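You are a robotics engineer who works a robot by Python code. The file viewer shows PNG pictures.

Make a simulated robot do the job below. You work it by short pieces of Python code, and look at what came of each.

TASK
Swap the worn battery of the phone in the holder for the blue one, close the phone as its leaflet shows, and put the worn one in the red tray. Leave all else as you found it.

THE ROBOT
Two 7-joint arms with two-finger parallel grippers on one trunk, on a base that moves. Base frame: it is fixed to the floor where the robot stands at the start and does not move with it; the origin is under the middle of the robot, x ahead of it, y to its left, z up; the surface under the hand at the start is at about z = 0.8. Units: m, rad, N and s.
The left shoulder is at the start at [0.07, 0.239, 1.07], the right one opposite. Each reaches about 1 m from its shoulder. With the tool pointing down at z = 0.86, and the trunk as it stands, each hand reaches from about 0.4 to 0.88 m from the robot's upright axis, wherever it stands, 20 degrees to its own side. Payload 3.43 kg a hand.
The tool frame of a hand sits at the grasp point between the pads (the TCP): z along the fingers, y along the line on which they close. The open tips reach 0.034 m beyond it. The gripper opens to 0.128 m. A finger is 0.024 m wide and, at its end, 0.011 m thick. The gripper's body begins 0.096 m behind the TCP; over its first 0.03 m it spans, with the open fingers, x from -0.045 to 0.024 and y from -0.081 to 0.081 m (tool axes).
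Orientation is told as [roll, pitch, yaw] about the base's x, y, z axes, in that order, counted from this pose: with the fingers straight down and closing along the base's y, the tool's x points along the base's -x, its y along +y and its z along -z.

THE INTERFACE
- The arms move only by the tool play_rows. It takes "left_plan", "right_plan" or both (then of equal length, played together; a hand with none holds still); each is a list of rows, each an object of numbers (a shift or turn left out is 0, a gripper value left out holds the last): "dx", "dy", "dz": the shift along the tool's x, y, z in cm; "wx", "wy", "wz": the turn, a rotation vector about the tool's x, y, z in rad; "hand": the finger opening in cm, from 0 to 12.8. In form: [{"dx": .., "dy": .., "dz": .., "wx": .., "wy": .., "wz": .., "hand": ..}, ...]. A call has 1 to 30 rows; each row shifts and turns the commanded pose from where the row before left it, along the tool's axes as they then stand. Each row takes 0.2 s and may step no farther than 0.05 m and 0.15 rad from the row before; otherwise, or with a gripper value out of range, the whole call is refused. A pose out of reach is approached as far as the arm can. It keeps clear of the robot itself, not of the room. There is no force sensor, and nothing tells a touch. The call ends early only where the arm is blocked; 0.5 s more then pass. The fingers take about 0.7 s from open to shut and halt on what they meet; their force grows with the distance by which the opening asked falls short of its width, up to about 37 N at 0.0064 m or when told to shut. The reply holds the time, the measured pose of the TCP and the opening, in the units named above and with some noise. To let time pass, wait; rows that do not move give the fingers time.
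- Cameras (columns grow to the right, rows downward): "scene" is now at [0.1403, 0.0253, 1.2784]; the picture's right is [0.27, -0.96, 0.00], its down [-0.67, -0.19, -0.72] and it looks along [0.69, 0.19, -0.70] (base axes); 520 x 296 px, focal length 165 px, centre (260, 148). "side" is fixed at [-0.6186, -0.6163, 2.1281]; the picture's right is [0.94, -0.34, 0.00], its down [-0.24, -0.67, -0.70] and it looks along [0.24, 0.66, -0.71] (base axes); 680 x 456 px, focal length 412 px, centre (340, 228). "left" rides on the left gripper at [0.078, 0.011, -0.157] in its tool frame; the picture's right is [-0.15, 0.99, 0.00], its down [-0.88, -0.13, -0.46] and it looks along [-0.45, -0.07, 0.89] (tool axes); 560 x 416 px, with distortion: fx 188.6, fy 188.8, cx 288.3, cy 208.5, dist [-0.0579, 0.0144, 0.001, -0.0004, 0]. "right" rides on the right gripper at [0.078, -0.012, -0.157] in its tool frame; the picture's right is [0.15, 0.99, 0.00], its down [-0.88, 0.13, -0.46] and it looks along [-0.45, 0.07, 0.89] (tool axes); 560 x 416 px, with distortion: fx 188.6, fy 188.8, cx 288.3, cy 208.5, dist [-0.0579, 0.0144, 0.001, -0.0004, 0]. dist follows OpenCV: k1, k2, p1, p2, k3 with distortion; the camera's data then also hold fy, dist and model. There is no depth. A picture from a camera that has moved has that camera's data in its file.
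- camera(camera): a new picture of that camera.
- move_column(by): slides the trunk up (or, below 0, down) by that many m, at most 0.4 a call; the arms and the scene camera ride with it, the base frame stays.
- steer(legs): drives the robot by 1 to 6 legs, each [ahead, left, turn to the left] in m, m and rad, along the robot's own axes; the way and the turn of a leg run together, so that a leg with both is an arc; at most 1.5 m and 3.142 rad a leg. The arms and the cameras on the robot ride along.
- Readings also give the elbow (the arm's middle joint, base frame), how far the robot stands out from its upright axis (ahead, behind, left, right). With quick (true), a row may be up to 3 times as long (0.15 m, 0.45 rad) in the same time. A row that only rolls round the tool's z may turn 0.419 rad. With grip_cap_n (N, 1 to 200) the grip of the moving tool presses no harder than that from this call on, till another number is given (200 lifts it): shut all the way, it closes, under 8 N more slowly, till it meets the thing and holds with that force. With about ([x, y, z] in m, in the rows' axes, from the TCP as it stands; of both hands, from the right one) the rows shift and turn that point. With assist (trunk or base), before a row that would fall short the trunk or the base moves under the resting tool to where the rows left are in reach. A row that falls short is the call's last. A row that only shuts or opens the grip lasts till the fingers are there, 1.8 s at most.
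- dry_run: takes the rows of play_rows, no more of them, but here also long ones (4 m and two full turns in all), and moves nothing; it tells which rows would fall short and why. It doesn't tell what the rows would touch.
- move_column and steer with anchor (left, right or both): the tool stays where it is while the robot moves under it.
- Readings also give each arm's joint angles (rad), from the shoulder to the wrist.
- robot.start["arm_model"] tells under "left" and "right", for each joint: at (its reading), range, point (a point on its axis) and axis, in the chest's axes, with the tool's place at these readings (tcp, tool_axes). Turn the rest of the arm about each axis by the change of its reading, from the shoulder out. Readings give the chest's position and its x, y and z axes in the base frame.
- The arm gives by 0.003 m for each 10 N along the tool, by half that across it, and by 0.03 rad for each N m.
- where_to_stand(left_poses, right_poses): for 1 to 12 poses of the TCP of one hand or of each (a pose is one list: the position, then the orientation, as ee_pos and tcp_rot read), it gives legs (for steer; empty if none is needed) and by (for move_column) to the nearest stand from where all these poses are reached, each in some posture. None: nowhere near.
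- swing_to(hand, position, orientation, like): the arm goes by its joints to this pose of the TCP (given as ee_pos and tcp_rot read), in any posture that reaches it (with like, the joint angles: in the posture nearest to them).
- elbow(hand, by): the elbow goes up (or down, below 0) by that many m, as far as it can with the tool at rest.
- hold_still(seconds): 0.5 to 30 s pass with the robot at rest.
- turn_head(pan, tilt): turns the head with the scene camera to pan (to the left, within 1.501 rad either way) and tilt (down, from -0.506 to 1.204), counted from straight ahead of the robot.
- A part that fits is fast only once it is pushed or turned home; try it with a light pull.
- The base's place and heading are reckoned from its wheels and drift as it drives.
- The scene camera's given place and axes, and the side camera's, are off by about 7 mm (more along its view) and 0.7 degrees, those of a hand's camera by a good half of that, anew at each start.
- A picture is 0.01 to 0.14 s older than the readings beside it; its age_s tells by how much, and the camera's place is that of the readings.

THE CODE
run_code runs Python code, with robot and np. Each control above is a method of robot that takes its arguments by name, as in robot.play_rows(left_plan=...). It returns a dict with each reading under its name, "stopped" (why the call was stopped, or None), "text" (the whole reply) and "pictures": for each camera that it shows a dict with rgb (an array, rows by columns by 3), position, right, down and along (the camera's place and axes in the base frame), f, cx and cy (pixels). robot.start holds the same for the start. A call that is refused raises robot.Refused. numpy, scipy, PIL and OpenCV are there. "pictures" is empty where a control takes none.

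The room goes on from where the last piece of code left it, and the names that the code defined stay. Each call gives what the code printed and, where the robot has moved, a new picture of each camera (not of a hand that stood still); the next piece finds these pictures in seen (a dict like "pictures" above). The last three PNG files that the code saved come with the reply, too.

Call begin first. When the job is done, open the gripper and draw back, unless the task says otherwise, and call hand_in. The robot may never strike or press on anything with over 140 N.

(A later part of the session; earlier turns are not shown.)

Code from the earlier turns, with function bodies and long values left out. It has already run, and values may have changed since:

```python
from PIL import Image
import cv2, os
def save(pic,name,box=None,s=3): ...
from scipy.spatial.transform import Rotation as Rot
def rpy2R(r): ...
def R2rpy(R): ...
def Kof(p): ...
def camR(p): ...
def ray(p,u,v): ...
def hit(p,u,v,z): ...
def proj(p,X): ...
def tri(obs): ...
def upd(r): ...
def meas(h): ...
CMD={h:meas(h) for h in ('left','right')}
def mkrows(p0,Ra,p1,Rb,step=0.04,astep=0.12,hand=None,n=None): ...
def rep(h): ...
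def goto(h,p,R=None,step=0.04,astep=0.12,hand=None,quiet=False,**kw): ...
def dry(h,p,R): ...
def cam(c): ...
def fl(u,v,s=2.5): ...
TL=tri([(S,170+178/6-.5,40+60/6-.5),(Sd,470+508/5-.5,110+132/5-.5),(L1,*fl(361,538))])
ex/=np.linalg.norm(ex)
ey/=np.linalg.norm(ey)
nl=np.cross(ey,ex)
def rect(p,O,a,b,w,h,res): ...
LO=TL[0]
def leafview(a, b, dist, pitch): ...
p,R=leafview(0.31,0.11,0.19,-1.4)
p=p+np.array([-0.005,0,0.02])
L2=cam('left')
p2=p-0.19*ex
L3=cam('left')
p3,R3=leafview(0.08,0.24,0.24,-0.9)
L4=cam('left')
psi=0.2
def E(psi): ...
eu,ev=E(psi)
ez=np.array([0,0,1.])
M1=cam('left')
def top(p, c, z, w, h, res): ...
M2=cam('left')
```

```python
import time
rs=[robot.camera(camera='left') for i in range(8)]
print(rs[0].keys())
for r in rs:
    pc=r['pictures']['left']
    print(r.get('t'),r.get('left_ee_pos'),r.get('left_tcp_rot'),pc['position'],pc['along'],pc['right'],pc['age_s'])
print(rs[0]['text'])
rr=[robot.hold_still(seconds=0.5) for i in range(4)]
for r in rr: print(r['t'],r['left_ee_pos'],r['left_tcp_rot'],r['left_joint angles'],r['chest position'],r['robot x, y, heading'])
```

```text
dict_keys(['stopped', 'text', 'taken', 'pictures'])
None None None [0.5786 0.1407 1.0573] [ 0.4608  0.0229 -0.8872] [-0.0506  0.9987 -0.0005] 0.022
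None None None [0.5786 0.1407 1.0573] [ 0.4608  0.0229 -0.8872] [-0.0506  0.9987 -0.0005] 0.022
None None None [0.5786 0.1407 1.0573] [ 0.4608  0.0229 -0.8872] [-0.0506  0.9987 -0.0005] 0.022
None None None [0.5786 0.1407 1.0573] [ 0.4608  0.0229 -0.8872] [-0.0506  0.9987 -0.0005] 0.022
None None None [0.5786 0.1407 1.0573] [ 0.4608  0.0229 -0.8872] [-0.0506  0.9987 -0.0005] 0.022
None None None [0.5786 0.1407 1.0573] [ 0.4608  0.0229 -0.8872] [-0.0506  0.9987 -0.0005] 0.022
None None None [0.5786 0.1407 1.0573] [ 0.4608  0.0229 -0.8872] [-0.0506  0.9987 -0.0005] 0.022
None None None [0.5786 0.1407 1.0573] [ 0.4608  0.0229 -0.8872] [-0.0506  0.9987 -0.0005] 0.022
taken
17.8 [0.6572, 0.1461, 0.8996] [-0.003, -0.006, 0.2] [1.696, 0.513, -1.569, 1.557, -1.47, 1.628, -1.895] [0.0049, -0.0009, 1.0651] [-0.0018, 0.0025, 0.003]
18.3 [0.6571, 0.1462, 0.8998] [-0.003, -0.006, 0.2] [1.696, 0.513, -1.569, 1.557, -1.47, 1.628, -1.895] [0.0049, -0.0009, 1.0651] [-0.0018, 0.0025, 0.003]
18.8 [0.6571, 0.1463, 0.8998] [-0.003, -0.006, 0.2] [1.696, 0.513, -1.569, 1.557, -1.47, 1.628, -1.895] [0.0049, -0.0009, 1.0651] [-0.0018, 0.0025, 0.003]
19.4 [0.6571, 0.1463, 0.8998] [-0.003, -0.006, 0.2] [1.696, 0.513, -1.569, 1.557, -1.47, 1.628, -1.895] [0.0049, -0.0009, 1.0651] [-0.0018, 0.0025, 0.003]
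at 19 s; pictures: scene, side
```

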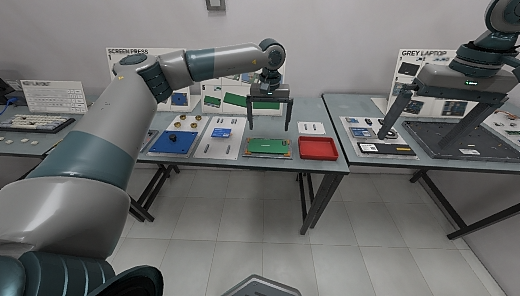

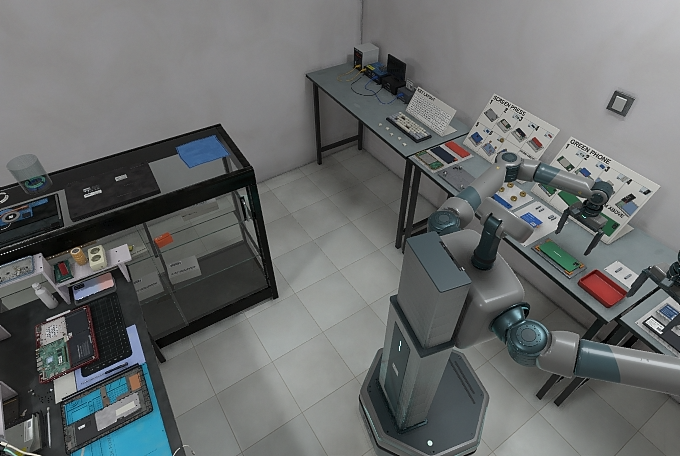

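```python
def snap(h='left',hold=0.5):
    r=upd(robot.hold_still(seconds=hold))
    pc=dict(robot.camera(camera=h)['pictures'][h])
    pc['tp'],pc['tR']=meas(h); pc['w']=r[h+'_grip_width']; pc['q']=r[h+'_joint angles']; pc['h']=h
    return pc
V=[]
PH=np.array([0.614,0.137,0.0])
def W(u,v,z): return PH+u*eu+v*ev+z*ez
poses=[(W(0.05,0,0.90),[0,0,0.2]),(W(0.05,0.11,0.89),[0,0,0.2]),(W(0.06,0.1,0.90),[0,-0.45,0.2]),(W(0.03,0.1,0.91),[0,0.3,0.2]),
       (W(0.04,0.10,0.90),[0,0,0.7]),(W(0.03,0.10,0.90),[0,0,1.25]),(W(0.0,0.10,0.89),[0,0,1.77]),(W(0.0,0.04,0.885),[0,0,1.77]),
       (W(0.02,0.22,0.89),[0,0,1.77]),(W(0.02,0.2,0.90),[0,-0.4,1.77]),(W(0.0,0.06,0.90),[0,-0.4,1.77]),(W(0.0,0.1,0.91),[0,0.3,1.77]),
       (W(0.0,0.1,0.92),[0.35,0,1.77]),(W(0.0,0.1,0.92),[-0.35,0,1.77]),(W(0.0,0.1,0.90),[0,0,2.4]),(W(-0.02,0.1,0.90),[0,0,3.0])]
for p,o in poses:
    r=goto('left',p,o,quiet=True)
    V.append(snap()); rep('left'); print('   q',V[-1]['q'])
    if r['stopped']: break
def sheet(ims,n):
    h=max(i.shape[0] for i in ims);w=max(i.shape[1] for i in ims)
    out=np.zeros((h*int(np.ceil(len(ims)/n)),w*n,3),np.uint8)
    for k,i in enumerate(ims): out[k//n*h:k//n*h+i.shape[0],k%n*w:k%n*w+i.shape[1]]=i
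    return out
Image.fromarray(sheet([v['rgb'][:280] for v in V],3)).save('a.png')
```

```text
left t 20.4 pos [0.6618 0.1469 0.8999] rpy [-0.003 -0.006  0.2  ] w 0.128 err mm [-1.2 -0.  -0.1] ang [-0.002 -0.006 -0.   ] stop None
   q [1.696, 0.511, -1.569, 1.546, -1.47, 1.628, -1.904]
left t 22.2 pos [0.639  0.2549 0.8906] rpy [-0.003 -0.006  0.2  ] w 0.128 err mm [-2.1  0.2  0.6] ang [-0.002 -0.006 -0.   ] stop None
   q [1.679, 0.744, -1.56, 1.669, -1.491, 1.639, -2.012]
left t 24.8 pos [0.6503 0.2466 0.9013] rpy [ 0.003 -0.452  0.202] w 0.128 err mm [-2.6 -0.3  1.3] ang [ 0.003 -0.001  0.003] stop None
   q [1.691, 0.803, -1.592, 1.988, -1.915, 1.518, -1.745]
left t 27.7 pos [0.6204 0.2402 0.9115] rpy [0.    0.296 0.201] w 0.128 err mm [-3.1 -0.8  1.5] ang [ 0.001 -0.004  0.001] stop None
   q [1.686, 0.651, -1.55, 1.452, -1.236, 1.822, -2.091]
left t 29.9 pos [0.631  0.2426 0.9009] rpy [ 0.    -0.004  0.702] w 0.128 err mm [-2.3 -0.4  0.9] ang [ 0.003 -0.003  0.002] stop None
   q [1.721, 0.728, -1.585, 1.689, -1.456, 1.639, -1.475]
left t 32.0 pos [0.6216 0.2424 0.8998] rpy [ 0.    -0.004  1.247] w 0.128 err mm [-1.9  1.4 -0.2] ang [ 0.004 -0.001 -0.003] stop None
   q [1.74, 0.737, -1.614, 1.723, -1.442, 1.623, -0.908]
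left t 34.0 pos [0.5903 0.2358 0.889 ] rpy [ 0.003 -0.003  1.772] w 0.128 err mm [-3.8  0.8 -1. ] ang [0.002 0.004 0.002] stop None
   q [1.723, 0.77, -1.627, 1.84, -1.456, 1.592, -0.302]
left t 35.6 pos [0.6024 0.1756 0.8865] rpy [ 0.003 -0.003  1.77 ] w 0.128 err mm [-3.7 -0.6  1.5] ang [0.002 0.004 0.   ] stop None
   q [1.714, 0.639, -1.634, 1.785, -1.457, 1.569, -0.227]
left t 38.3 pos [0.588  0.3564 0.8906] rpy [ 0.003 -0.003  1.772] w 0.128 err mm [-1.9 -0.2  0.6] ang [0.002 0.004 0.002] stop None
   q [1.721, 0.988, -1.625, 1.805, -1.478, 1.621, -0.553]
left t 40.2 pos [0.5916 0.336  0.9007] rpy [-0.003 -0.395  1.771] w 0.128 err mm [-2.3 -1.   0.7] ang [-0.004 -0.004 -0.   ] stop None
   q [1.85, 0.754, -1.834, 1.78, -1.543, 1.826, -0.393]
left t 42.1 pos [0.5998 0.1953 0.9015] rpy [-0.004 -0.4    1.772] w 0.128 err mm [-2.3 -0.5  1.5] ang [ 0.001 -0.004  0.   ] stop None
   q [1.899, 0.443, -1.915, 1.691, -1.381, 1.735, -0.202]
left t 44.4 pos [0.592  0.2347 0.9107] rpy [-0.008  0.3    1.768] w 0.128 err mm [-2.1 -0.3  0.7] ang [ 0.002 -0.007  0.   ] stop None
   q [1.799, 0.913, -1.7, 1.878, -1.307, 1.302, -0.433]
left t 46.3 pos [0.5909 0.2354 0.921 ] rpy [ 0.346 -0.001  1.768] w 0.128 err mm [-3.2  0.4  1. ] ang [ 0.002 -0.004 -0.002] stop None
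   q [1.815, 0.67, -1.761, 1.532, -1.084, 1.712, -0.517]
left t 48.5 pos [0.5909 0.2354 0.9211] rpy [-0.352  0.001  1.771] w 0.128 err mm [-3.2  0.4  1.1] ang [-0.001 -0.002  0.001] stop None
   q [1.93, 0.806, -1.826, 2.101, -1.71, 1.422, -0.07]
left t 50.8 pos [0.5929 0.2353 0.9003] rpy [-0.001 -0.007  2.397] w 0.128 err mm [-1.2  0.3  0.3] ang [ 0.005  0.004 -0.003] stop None
   q [1.862, 0.752, -1.805, 1.833, -1.377, 1.489, 0.302]
left t 53.0 pos [0.5715 0.2309 0.901 ] rpy [-0.002 -0.002  2.997] w 0.128 err mm [-3.  -0.1  1. ] ang [ 0.002  0.002 -0.003] stop None
   q [1.908, 0.766, -1.848, 1.904, -1.358, 1.457, 0.948]
at 53 s; pictures: scene, left, side, a.png
```

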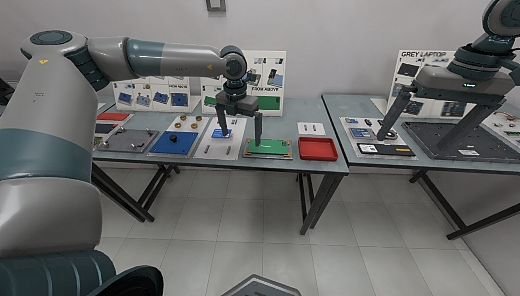

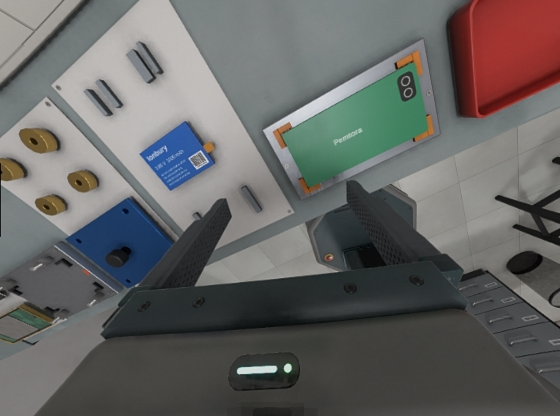

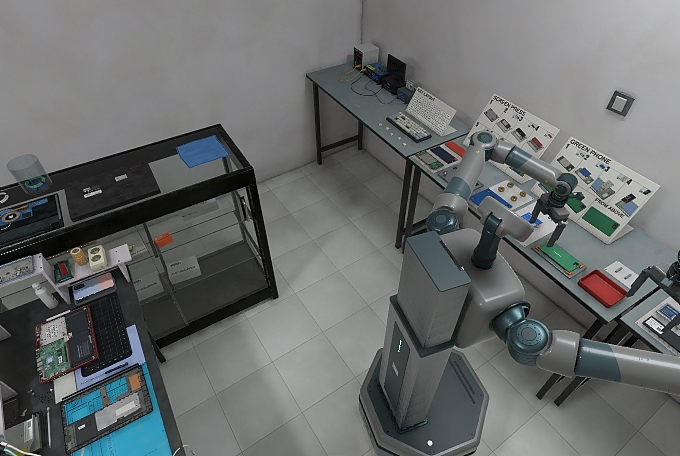

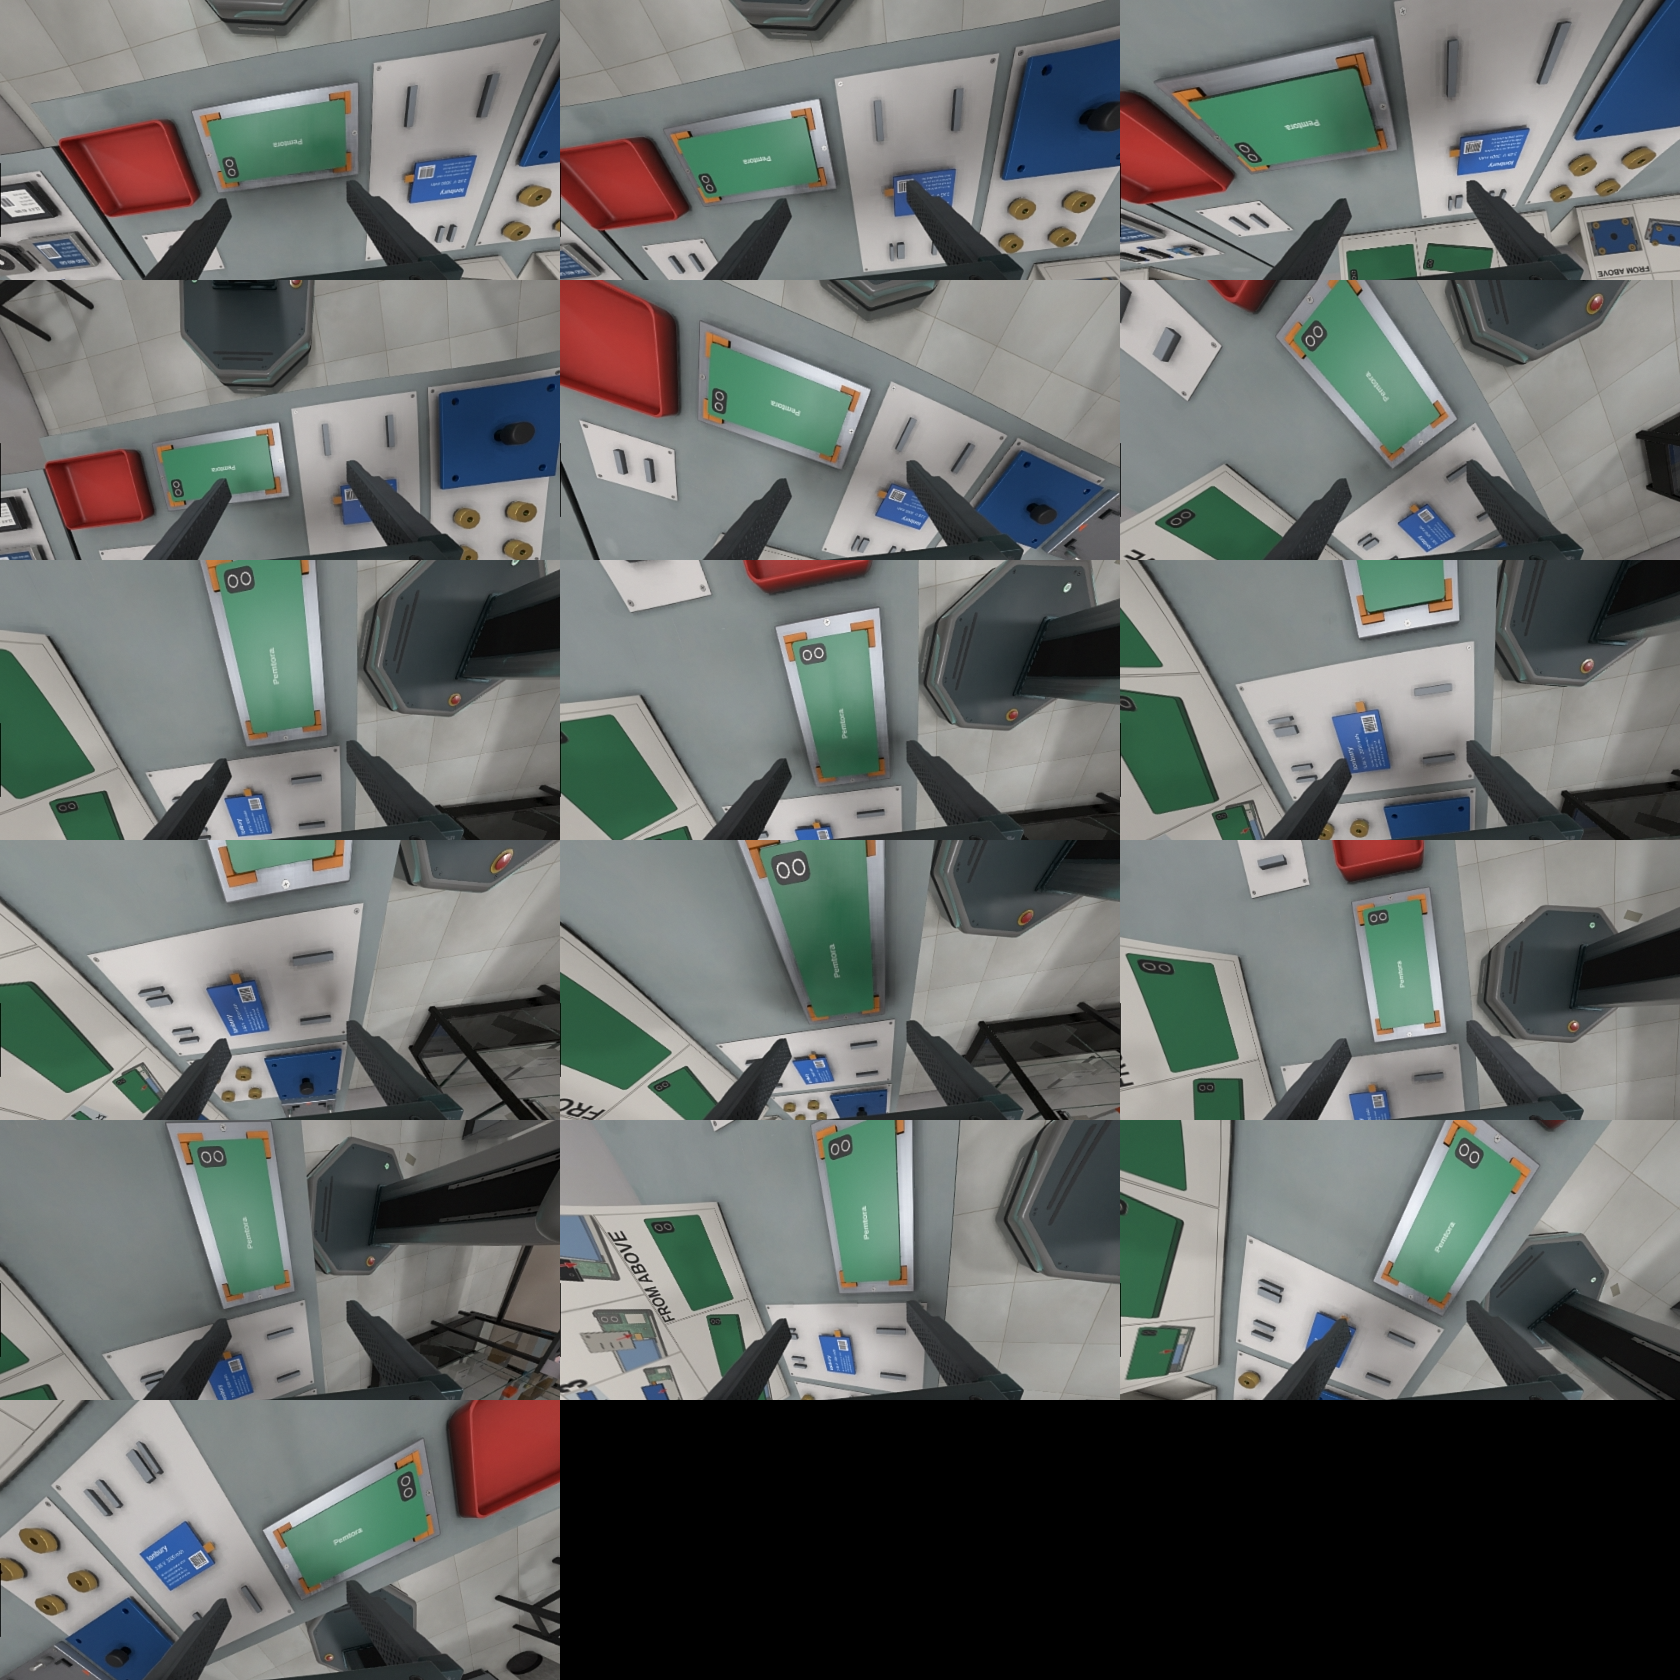

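```python
from scipy.optimize import least_squares
Rm=Rot.from_matrix([v['tR'].T@camR(v) for v in V]).mean().as_matrix()
pms=np.array([v['tR'].T@(v['position']-v['tp']) for v in V]);pm=pms.mean(0);print(pm,pms.std(0))
def corr(v,x):
    R=camR(v);q=dict(v)
    q['position']=v['position']+R@x[:3]; Rn=R@Rot.from_rotvec(x[3:6]).as_matrix()
    q['right'],q['down'],q['along']=Rn.T
    if len(x)>6:
        q['f']=v['f']*(1+x[6]);q['fy']=v['fy']*(1+x[6]);q['cx']=v['cx']+x[7];q['cy']=v['cy']+x[8]
    return q
def topXY(c,z,w,h,res,px,py): return np.array([c[0],c[1],z])+ev*(w/2-px*res)+eu*(h/2-py*res)
F=[]
def addf(name,ref,X,z,hw,hh):
    uv=proj(ref,X)[0];F.append(dict(n=name,ref=ref,uv=uv,X=hit(ref,*uv,z),hw=hw,hh=hh))
for n,px,py,z,hw,hh in [('lens',1007,293,.822,.010,.015),('logo',625,386,.822,.021,.007),('sL',222,390,.812,.004,.005),('sR',1119,395,.812,.004,.005)]:
    addf(n,M2,topXY([0.614,0.137],.82,.26,.16,.0002,px,py),z,hw,hh)
for n,px,py,z,hw,hh in [('qr',500,541,.815,.013,.011),('ion',357,427,.815,.02,.008),('m1',172,52,.802,.008,.008),('m2',711,54,.802,.008,.008),('m3',707,953,.802,.008,.008)]:
    addf(n,M1,topXY([0.65,0.35],.81,.26,.30,.0003,px,py),z,hw,hh)
def patch(p,X,hw,hh,res=0.0003):
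    nx=int(round(hw/res));ny=int(round(hh/res))
    xs=np.arange(-nx,nx+1)*res;ys=np.arange(-ny,ny+1)*res
    G=X-xs[None,:,None]*ev-ys[:,None,None]*eu
    uv=proj(p,G.reshape(-1,3)).reshape(len(ys),len(xs),2).astype(np.float32)
    return cv2.remap(p['rgb'].astype(np.float32),uv[...,0],uv[...,1],cv2.INTER_CUBIC)
def match(T,p,X,hw,hh,s,res=0.0003):
    s=round(s/res)*res
    I=patch(p,X,round(hw/res)*res+s,round(hh/res)*res+s,res)
    c=cv2.matchTemplate(I,T,cv2.TM_CCOEFF_NORMED);_,mx,_,(i,j)=cv2.minMaxLoc(c)
    if i in(0,c.shape[1]-1) or j in (0,c.shape[0]-1): return None,0
    di=(c[j,i-1]-c[j,i+1])/(2*(c[j,i-1]-2*c[j,i]+c[j,i+1]));dj=(c[j-1,i]-c[j+1,i])/(2*(c[j-1,i]-2*c[j,i]+c[j+1,i]))
    return X-(i+di-(c.shape[1]-1)/2)*res*ev-(j+dj-(c.shape[0]-1)/2)*res*eu,mx
xc=np.zeros(6)
for it,s in enumerate([0.015,0.006,0.003]):
    obs=[]
    for k,f in enumerate(F):
        rc=corr(f['ref'],xc);T=patch(rc,hit(rc,*f['uv'],f['X'][2]),f['hw'],f['hh'])
        for i,v in enumerate(V):
            vc=corr(v,xc);uv=proj(vc,f['X'])[0]
            if (f['X']-vc['position'])@vc['along']<0.05 or not(10<uv[0]<550 and 8<uv[1]<270): continue
            Xm,sc=match(T,vc,f['X'],f['hw'],f['hh'],s)
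            if sc>0.8: obs.append((i,k,proj(vc,Xm)[0]))
    def res_(x):
        Vs=[corr(v,x[:6]) for v in V];Xs=x[6:].reshape(-1,3)
        return np.concatenate([proj(Vs[i],Xs[k])[0]-uv for i,k,uv in obs])
    so=least_squares(res_,np.r_[xc,np.concatenate([f['X'] for f in F])],loss='soft_l1',f_scale=0.3,x_scale=0.001)
    xc=so.x[:6]
    for k,f in enumerate(F): f['X']=so.x[6:].reshape(-1,3)[k]
    print(len(obs),'rms',np.sqrt(np.mean(so.fun**2)),np.median(abs(so.fun)),xc)
for k,f in enumerate(F): print(f['n'],f['X'],(f['X']-PH)@eu,(f['X']-PH)@ev,sum(o[1]==k for o in obs))
rr_=so.fun.reshape(-1,2)
for i in range(len(V)):
    m=[j for j,o in enumerate(obs) if o[0]==i];print(i,len(m),rr_[m].mean(0).round(2),rr_[m].std(0).round(2))
```

```text
[ 0.078   0.0114 -0.1572] [0.0008 0.0007 0.0006]
81 rms 0.37097647786778726 0.22008746800686652 [ 0.003  -0.006  -0.0004  0.0014 -0.0026 -0.0006]
79 rms 0.37591949488799137 0.22347893751407355 [ 0.0029 -0.006  -0.0005  0.0014 -0.0026 -0.0003]
78 rms 0.3774314818428431 0.21954191310625504 [ 0.0029 -0.006  -0.0004  0.0015 -0.0026 -0.0003]
lens [0.6427 0.0743 0.8208] 0.015689076279387273 -0.06712333423975324 14
logo [0.6097 0.1446 0.8207] -0.002741933913622805 0.008332803825453197 14
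sL [0.5936 0.2244 0.8138] -0.002670908311111511 0.08971819989265553 2
sR [  42.1243  -79.2914 -189.6033] 24.9029185032882 -86.09195164584492 0
qr [0.6355 0.3317 0.8135] 0.059776672945893346 0.1864983729106411 11
ion [0.6601 0.3797 0.8135] 0.09335011070089058 0.2287069749985772 7
m1 [0.7628 0.4578 0.8032] 0.20959392862506446 0.2848544078821513 5
m2 [0.7953 0.2964 0.8025] 0.2093192674739035 0.120243962505665 12
m3 [0.5245 0.2422 0.803 ] -0.06676828461458209 0.12086976516328442 13
0 8 [-0.01  0.01] [0.06 0.16]
1 3 [-0.01 -0.02] [0.31 0.13]
2 5 [ 0.06 -0.3 ] [0.55 0.31]
3 3 [ 0.56 -0.8 ] [0.09 0.05]
4 6 [-0.7   0.11] [0.17 0.21]
5 5 [0.34 0.15] [0.06 0.11]
6 6 [-0.54  0.19] [0.27 0.08]
7 3 [ 0.06 -0.39] [0.13 0.23]
8 4 [ 0.18 -0.27] [0.25 0.19]
9 5 [-0.05  0.46] [0.06 0.33]
10 4 [ 0.12 -0.19] [0.1  0.02]
11 5 [-0.17 -0.32] [0.15 0.15]
12 5 [-0.05  0.49] [0.06 0.08]
13 5 [0.09 0.39] [0.22 0.46]
14 5 [ 0.01 -0.12] [0.16 0.18]
15 6 [ 0.37 -0.08] [0.14 0.34]
at 53 s; pictures: none, as the robot has not moved
```

```python
def tcp_of(v):
    R=camR(v)@Rm.T; return v['position']-R@pm,R
for (p,o),v in zip(poses,V):
    pc,Rc=tcp_of(v)
    print(((v['tp']-p)*1000).round(1),((pc-p)*1000).round(1),(Rot.from_matrix(v['tR']@rpy2R(o).T).as_rotvec()*1000).round(1),(Rot.from_matrix(Rc@rpy2R(o).T).as_rotvec()*1000).round(1))
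```

```text
[-1.2 -0.  -0.1] [-1.2  0.1 -0.7] [-1.7 -6.5 -0. ] [-0.9 -5.3 -0.5]
[-2.1  0.2  0.6] [-2.   0.4  0.4] [-1.7 -6.5 -0. ] [-1.5 -5.8  0. ]
[-2.6 -0.3  1.3] [-0.9 -0.3  0.3] [ 3.  -1.4  3.3] [ 3.  -1.1  6.9]
[-3.1 -0.8  1.5] [-1.4 -0.8  1.5] [ 0.8 -3.9  1. ] [ 0.6 -5.4 -0. ]
[-2.3 -0.4  0.9] [-2.8  0.4  1.4] [ 2.6 -3.1  2. ] [ 1.8 -2.7  1.3]
[-1.9  1.4 -0.2] [-1.3  0.   0.5] [ 3.8 -1.3 -3. ] [ 3.9 -0.4 -3.5]
[-3.8  0.8 -1. ] [-3.4  0.2 -0.7] [2.3 3.5 2. ] [3.2 1.4 0.7]
[-3.7 -0.6  1.5] [-2.5 -0.4  1.2] [2.3 3.5 0. ] [ 4.   2.2 -0. ]
[-1.9 -0.2  0.6] [-1.9  1.3  0.3] [2.3 3.5 2. ] [1.6 2.1 1.9]
[-2.3 -1.   0.7] [-2.8 -0.7  1.1] [-4.4 -3.7 -0.2] [-0.4 -3.7  1.5]
[-2.3 -0.5  1.5] [-3.3 -1.3  1.8] [ 0.7 -3.6  0.4] [-0.  -1.7 -0.9]
[-2.1 -0.3  0.7] [-3.3 -0.7  0.2] [ 1.5 -7.5  0.4] [ 2.9 -6.4 -0.2]
[-3.2  0.4  1. ] [-2.9 -0.8  0.7] [ 1.8 -3.7 -2. ] [-0.6 -4.3 -1.1]
[-3.2  0.4  1.1] [-2.7 -0.6  1.7] [-0.6 -2.2  1. ] [-0.6 -2.3  2.5]
[-1.2  0.3  0.3] [-2.  -0.2  1.1] [ 5.5  4.5 -3. ] [ 4.5  4.2 -4. ]
[-3.  -0.1  1. ] [-2.3  0.4  0.9] [ 2.3  1.7 -3. ] [ 2.7  0.1 -1.8]
at 53 s; pictures: none, as the robot has not moved
```

```python
OFF=np.array([-0.0024,-0.0002,0.0008])
CMD['left']=(CMD['left'][0]+OFF,CMD['left'][1])
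def cam2tcp(c,o):
    R=rpy2R(o); return np.array(c)-R@pm,R
goto('left',W(0.0,0.05,0.95),[0,0,1.5],astep=0.14)
goto('left',W(0.0,0.05,0.95),[0,0,0.2],astep=0.14)
p,R=cam2tcp(W(-0.15,0.0,0.875),[0,-1.2,0.2]);print(p)
goto('left',p+[0,0,0.05],R)
goto('left',p,R)
A1=snap();V.append(A1)
def vert(p,u,vc,zc,w,h,res): return rect(p,W(u,vc+w/2,zc+h/2),-ev,-ez,w,h,res)
Image.fromarray(vert(corr(A1,xc),-0.041,0,0.82,0.22,0.08,0.00015)).save('a.png')
```

```text
left t 55.8 pos [0.6037 0.1851 0.9511] rpy [ 0.001 -0.005  1.501] w 0.128 err mm [-0.4 -0.9  1.1] ang [0.005 0.001 0.001] stop None
left t 58.3 pos [0.6043 0.1864 0.9502] rpy [ 0.003 -0.001  0.2  ] w 0.128 err mm [0.2 0.4 0.2] ang [ 0.003 -0.     0.   ] stop None
[0.6405 0.1308 0.8907]
left t 61.0 pos [0.6406 0.1317 0.941 ] rpy [ 0.004 -1.2    0.197] w 0.128 err mm [0.1 0.9 0.3] ang [0.001 0.    0.001] stop None
left t 62.6 pos [0.6402 0.1331 0.8922] rpy [ 0.006 -1.201  0.194] w 0.128 err mm [-0.3  2.3  1.5] ang [ 0.002 -0.001 -0.   ] stop None
at 63 s; pictures: scene, left, side, a.png
```

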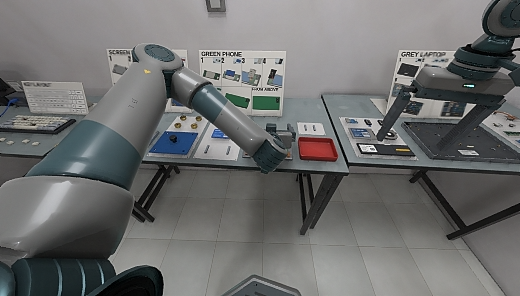

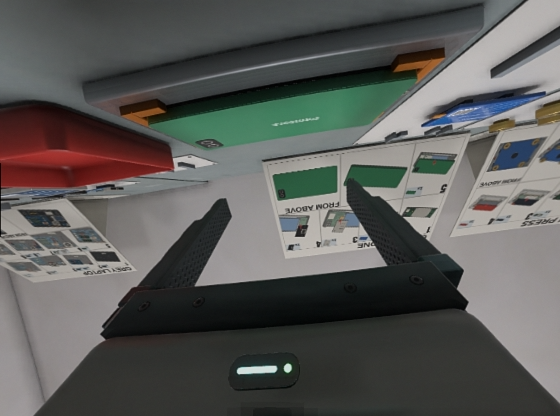

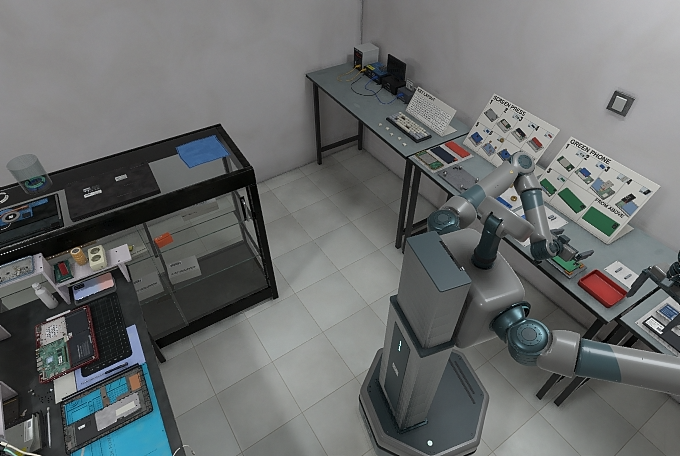

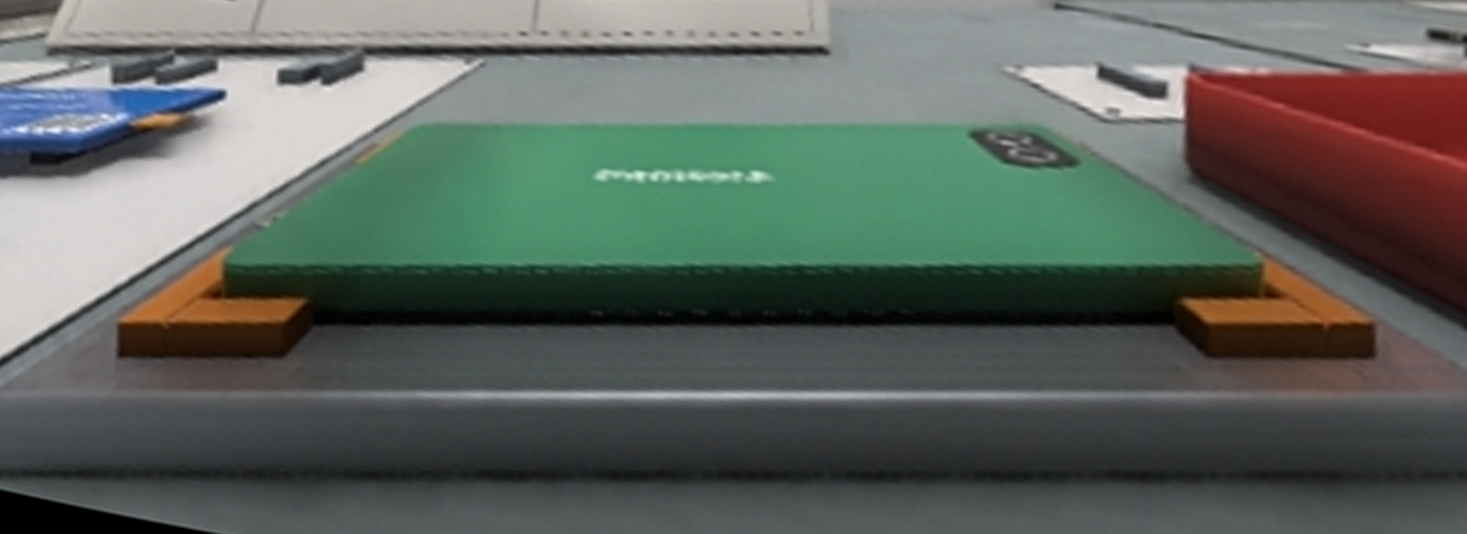

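```python
p,R=cam2tcp(W(-0.15,0.2,0.885),[0,-1.2,0.2])
goto('left',p,R)
A2=snap();V.append(A2)
Image.fromarray(vert(corr(A2,xc),-0.045,0.2,0.83,0.18,0.09,0.00015)).save('a.png')
p,R=cam2tcp(W(-0.02,0.2,0.915),[0,-1.05,0.2]);print(p)
goto('left',CMD['left'][0]+[0,0,0.03],R)
tip=p+0.034*R[:,2];print('tip dist to leaflet',(tip-LO)@nl)
if (tip-LO)@nl>0.025:
    goto('left',p,R)
    A3=snap();V.append(A3)
    Image.fromarray(vert(corr(A3,xc),0.045,0.2,0.83,0.18,0.09,0.00015)).save('b.png')
```

```text
left t 64.7 pos [0.6144 0.2618 0.8987] rpy [ 0.017 -1.196  0.192] w 0.128 err mm [ 13.6 -65.   -2. ] ang [0.005 0.005 0.008] stop None
[0.7286 0.3527 0.9044]
left t 66.2 pos [0.6151 0.2618 0.9289] rpy [ 0.001 -1.043  0.208] w 0.128 err mm [ 14.3 -65.   -1.8] ang [-0.001  0.007  0.009] stop None
tip dist to leaflet 0.09598409624065994
left t 68.4 pos [0.7408 0.2887 0.8997] rpy [ 0.001 -1.045  0.21 ] w 0.128 err mm [ 12.2 -64.   -4.7] ang [-0.001  0.005  0.011] stop None
at 69 s; pictures: scene, left, side, a.png, b.png
```

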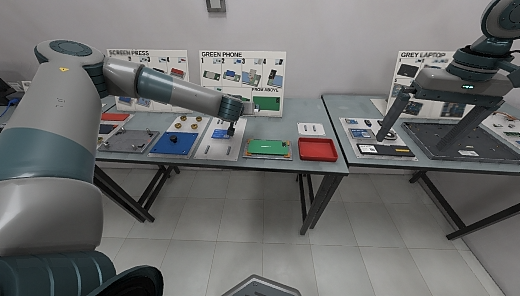

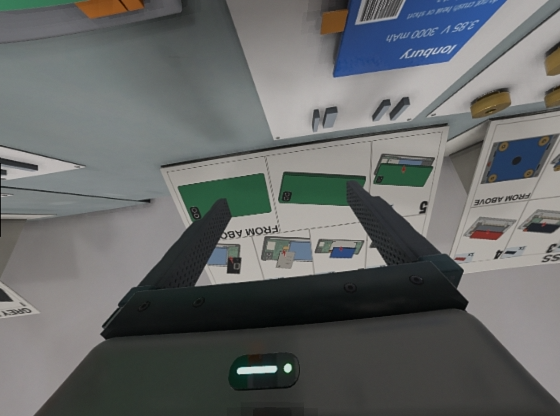

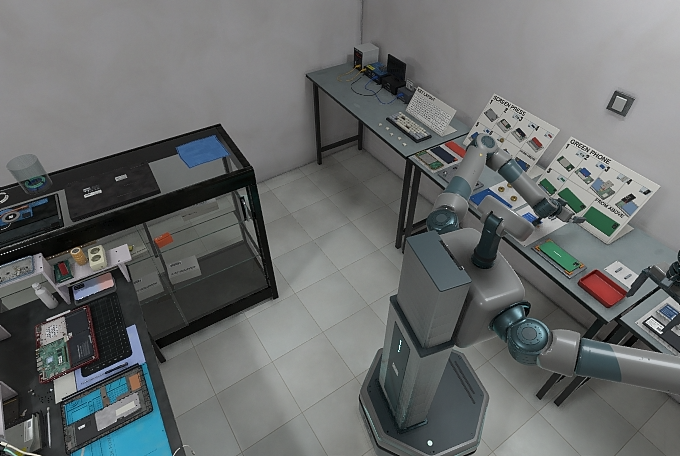

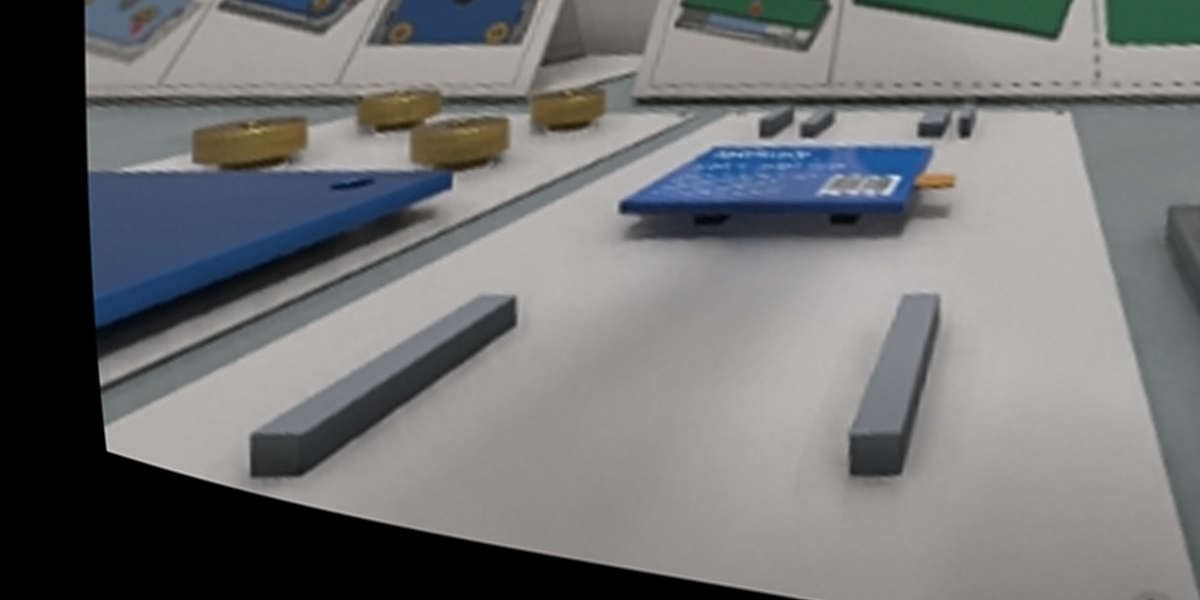

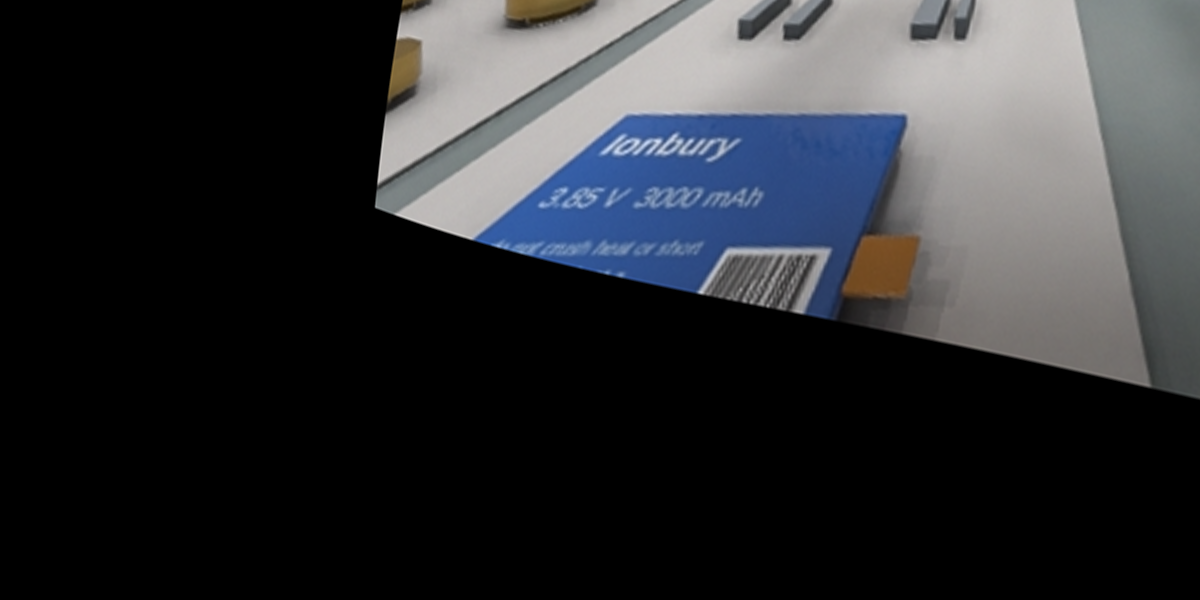

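```python
print(A1['q'],A2['q'],A3['q'])
def sync(h,v=None):
    if v is None: v=snap(h)
    if h=='left':
        pc,Rc=tcp_of(v)
        CMD[h]=((v['tp']+pc)/2,Rot.from_matrix([v['tR'],Rc]).mean().as_matrix())
    else: CMD[h]=(v['tp'],v['tR'])
sync('left',A3)
class Short(Exception): pass
def goto(h,p,R=None,step=0.04,astep=0.12,hand=None,quiet=False,tol=0.006,**kw):
    p0,Ra=CMD[h]
    if R is None: R=Ra
    R=np.array(R,float)
    if R.shape==(3,): R=rpy2R(R)
    rows=mkrows(p0,Ra,p,R,step,astep,hand)
    for i in range(0,len(rows),30):
        r=upd(robot.play_rows(**{h+'_plan':rows[i:i+30]},**kw))
        if r['stopped']:
            print('STOPPED',r['text']); CMD[h]=meas(h); raise Short()
    CMD[h]=(np.array(p,float),R)
    pm_,Rm_=meas(h)
    if np.linalg.norm(pm_-p)>tol or Rot.from_matrix(Rm_@R.T).magnitude()>0.05:
        rep(h);print('SHORT',r['text']); CMD[h]=meas(h); raise Short()
    if not quiet: rep(h)
    return r
r=goto('left',W(0.08,0.12,0.97),[0,-0.6,0.2])
print(r['text'])
r=goto('left',W(0.05,0.1,0.95),[0,0,0.2])
```

```text
[1.777, 0.407, -2.114, 2.265, -2.74, 1.787, -0.948] [2.082, 0.569, -2.559, 2.438, -2.857, 1.576, -0.738] [1.883, 0.764, -2.149, 2.014, -2.653, 1.213, -1.285]
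left t 70.4 pos [0.6669 0.2676 0.9707] rpy [ 0.004 -0.598  0.192] w 0.128 err mm [-1.7 -2.9  0.7] ang [ 0.003  0.003 -0.006] stop None
t: 70.4
left_ee_pos: [0.6669, 0.2676, 0.9707]
left_tcp_rot: [0.004, -0.598, 0.192]
left_grip_width: 0.128
left_joint angles: [2.152, 0.778, -2.084, 2.007, -1.848, 1.213, -1.679]
left_elbow: [0.3527, 0.52, 1.2361]
right_ee_pos: [0.5503, -0.2508, 1.0213]
right_tcp_rot: [-0.002, 0.003, 0.001]
right_grip_width: 0.1282
right_joint angles: [1.906, 0.815, -1.508, 1.874, -1.257, 1.789, -2.04]
right_elbow: [0.3705, -0.5298, 1.1756]
left joints allow a turn about the tool's z of: [1.396, -4.887]
trunk travel left (down, up): [-0.55, 0.39]
robot x, y, heading: [-0.0018, 0.0025, 0.003]
stands out: [0.71, 0.299, 0.602, 0.602]
chest position: [0.0047, 0.0004, 1.07]
chest axes: [[1.0, 0.0, -0.0041], [0.0, 1.0, 0.0], [0.0041, 0.0, 1.0]]
head pan, tilt: [0.274, 0.764]
left t 72.2 pos [0.6432 0.244  0.9508] rpy [ 0.005 -0.003  0.193] w 0.128 err mm [ 0.1 -0.9  0.8] ang [ 0.005 -0.002 -0.007] stop None
at 72 s; pictures: scene, left, side
```

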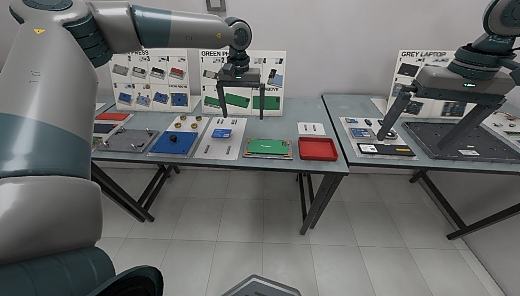

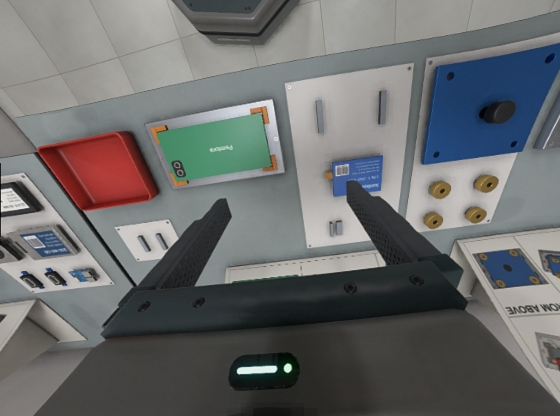

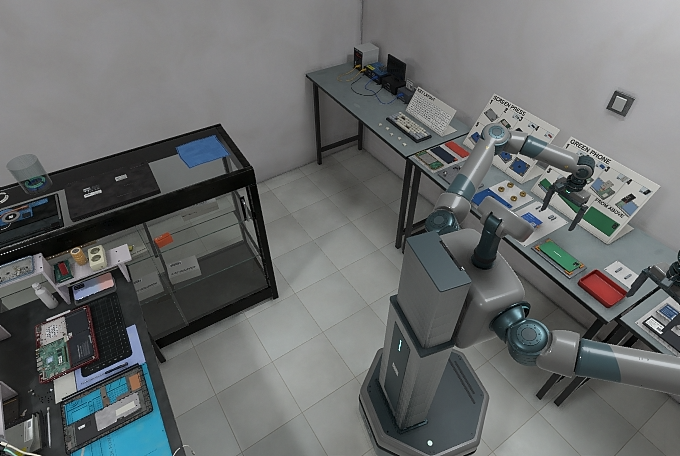

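```python
from scipy.ndimage import map_coordinates, gaussian_filter1d
def avgview(v):
    # camera pose from the mean of both noisy readings, nominal mount
    pc,Rc=tcp_of(v);p=(v['tp']+pc)/2;R=Rot.from_matrix([v['tR'],Rc]).mean().as_matrix()
    q=dict(v);q['position']=p+R@pm;q['right'],q['down'],q['along']=(R@Rm).T
    return q
def gridtop(p,u0,u1,v0,v1,z,res,grid=0.01,lines=None):
    im=rect(p,W(u1,v1,z),-ev,-eu,v1-v0,u1-u0,res).copy()
    if grid:
        for u in np.arange(np.ceil(u0/grid)*grid,u1,grid):
            y=int(round((u1-u)/res));cv2.line(im,(0,y),(12,y),(255,255,0),1);cv2.putText(im,'%d'%round(u*1000),(14,y+4),0,0.4,(255,255,0),1)
        for v in np.arange(np.ceil(v0/grid)*grid,v1,grid):
            x=int(round((v1-v)/res));cv2.line(im,(x,0),(x,12),(255,255,0),1);cv2.putText(im,'%d'%round(v*1000),(x-10,25),0,0.4,(255,255,0),1)
    for a,b in (lines or []):
        f=lambda q:(int(round((v1-q[1])/res*16)),int(round((u1-q[0])/res*16)))
        cv2.line(im,f(a),f(b),(255,0,255),1,cv2.LINE_AA,4)
    return im
VA=[avgview(v) for v in V]
Image.fromarray(gridtop(corr(VA[0],xc),-0.07,0.07,-0.11,0.13,0.816,0.0002)).save('a.png')
Image.fromarray(gridtop(corr(VA[8],xc),-0.08,0.22,0.10,0.30,0.809,0.0003)).save('b.png')
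Image.fromarray(gridtop(corr(VA[4],xc),-0.08,0.22,-0.30,-0.08,0.803,0.0003)).save('c.png')
```

```text
at 72 s; pictures: a.png, b.png, c.png
```

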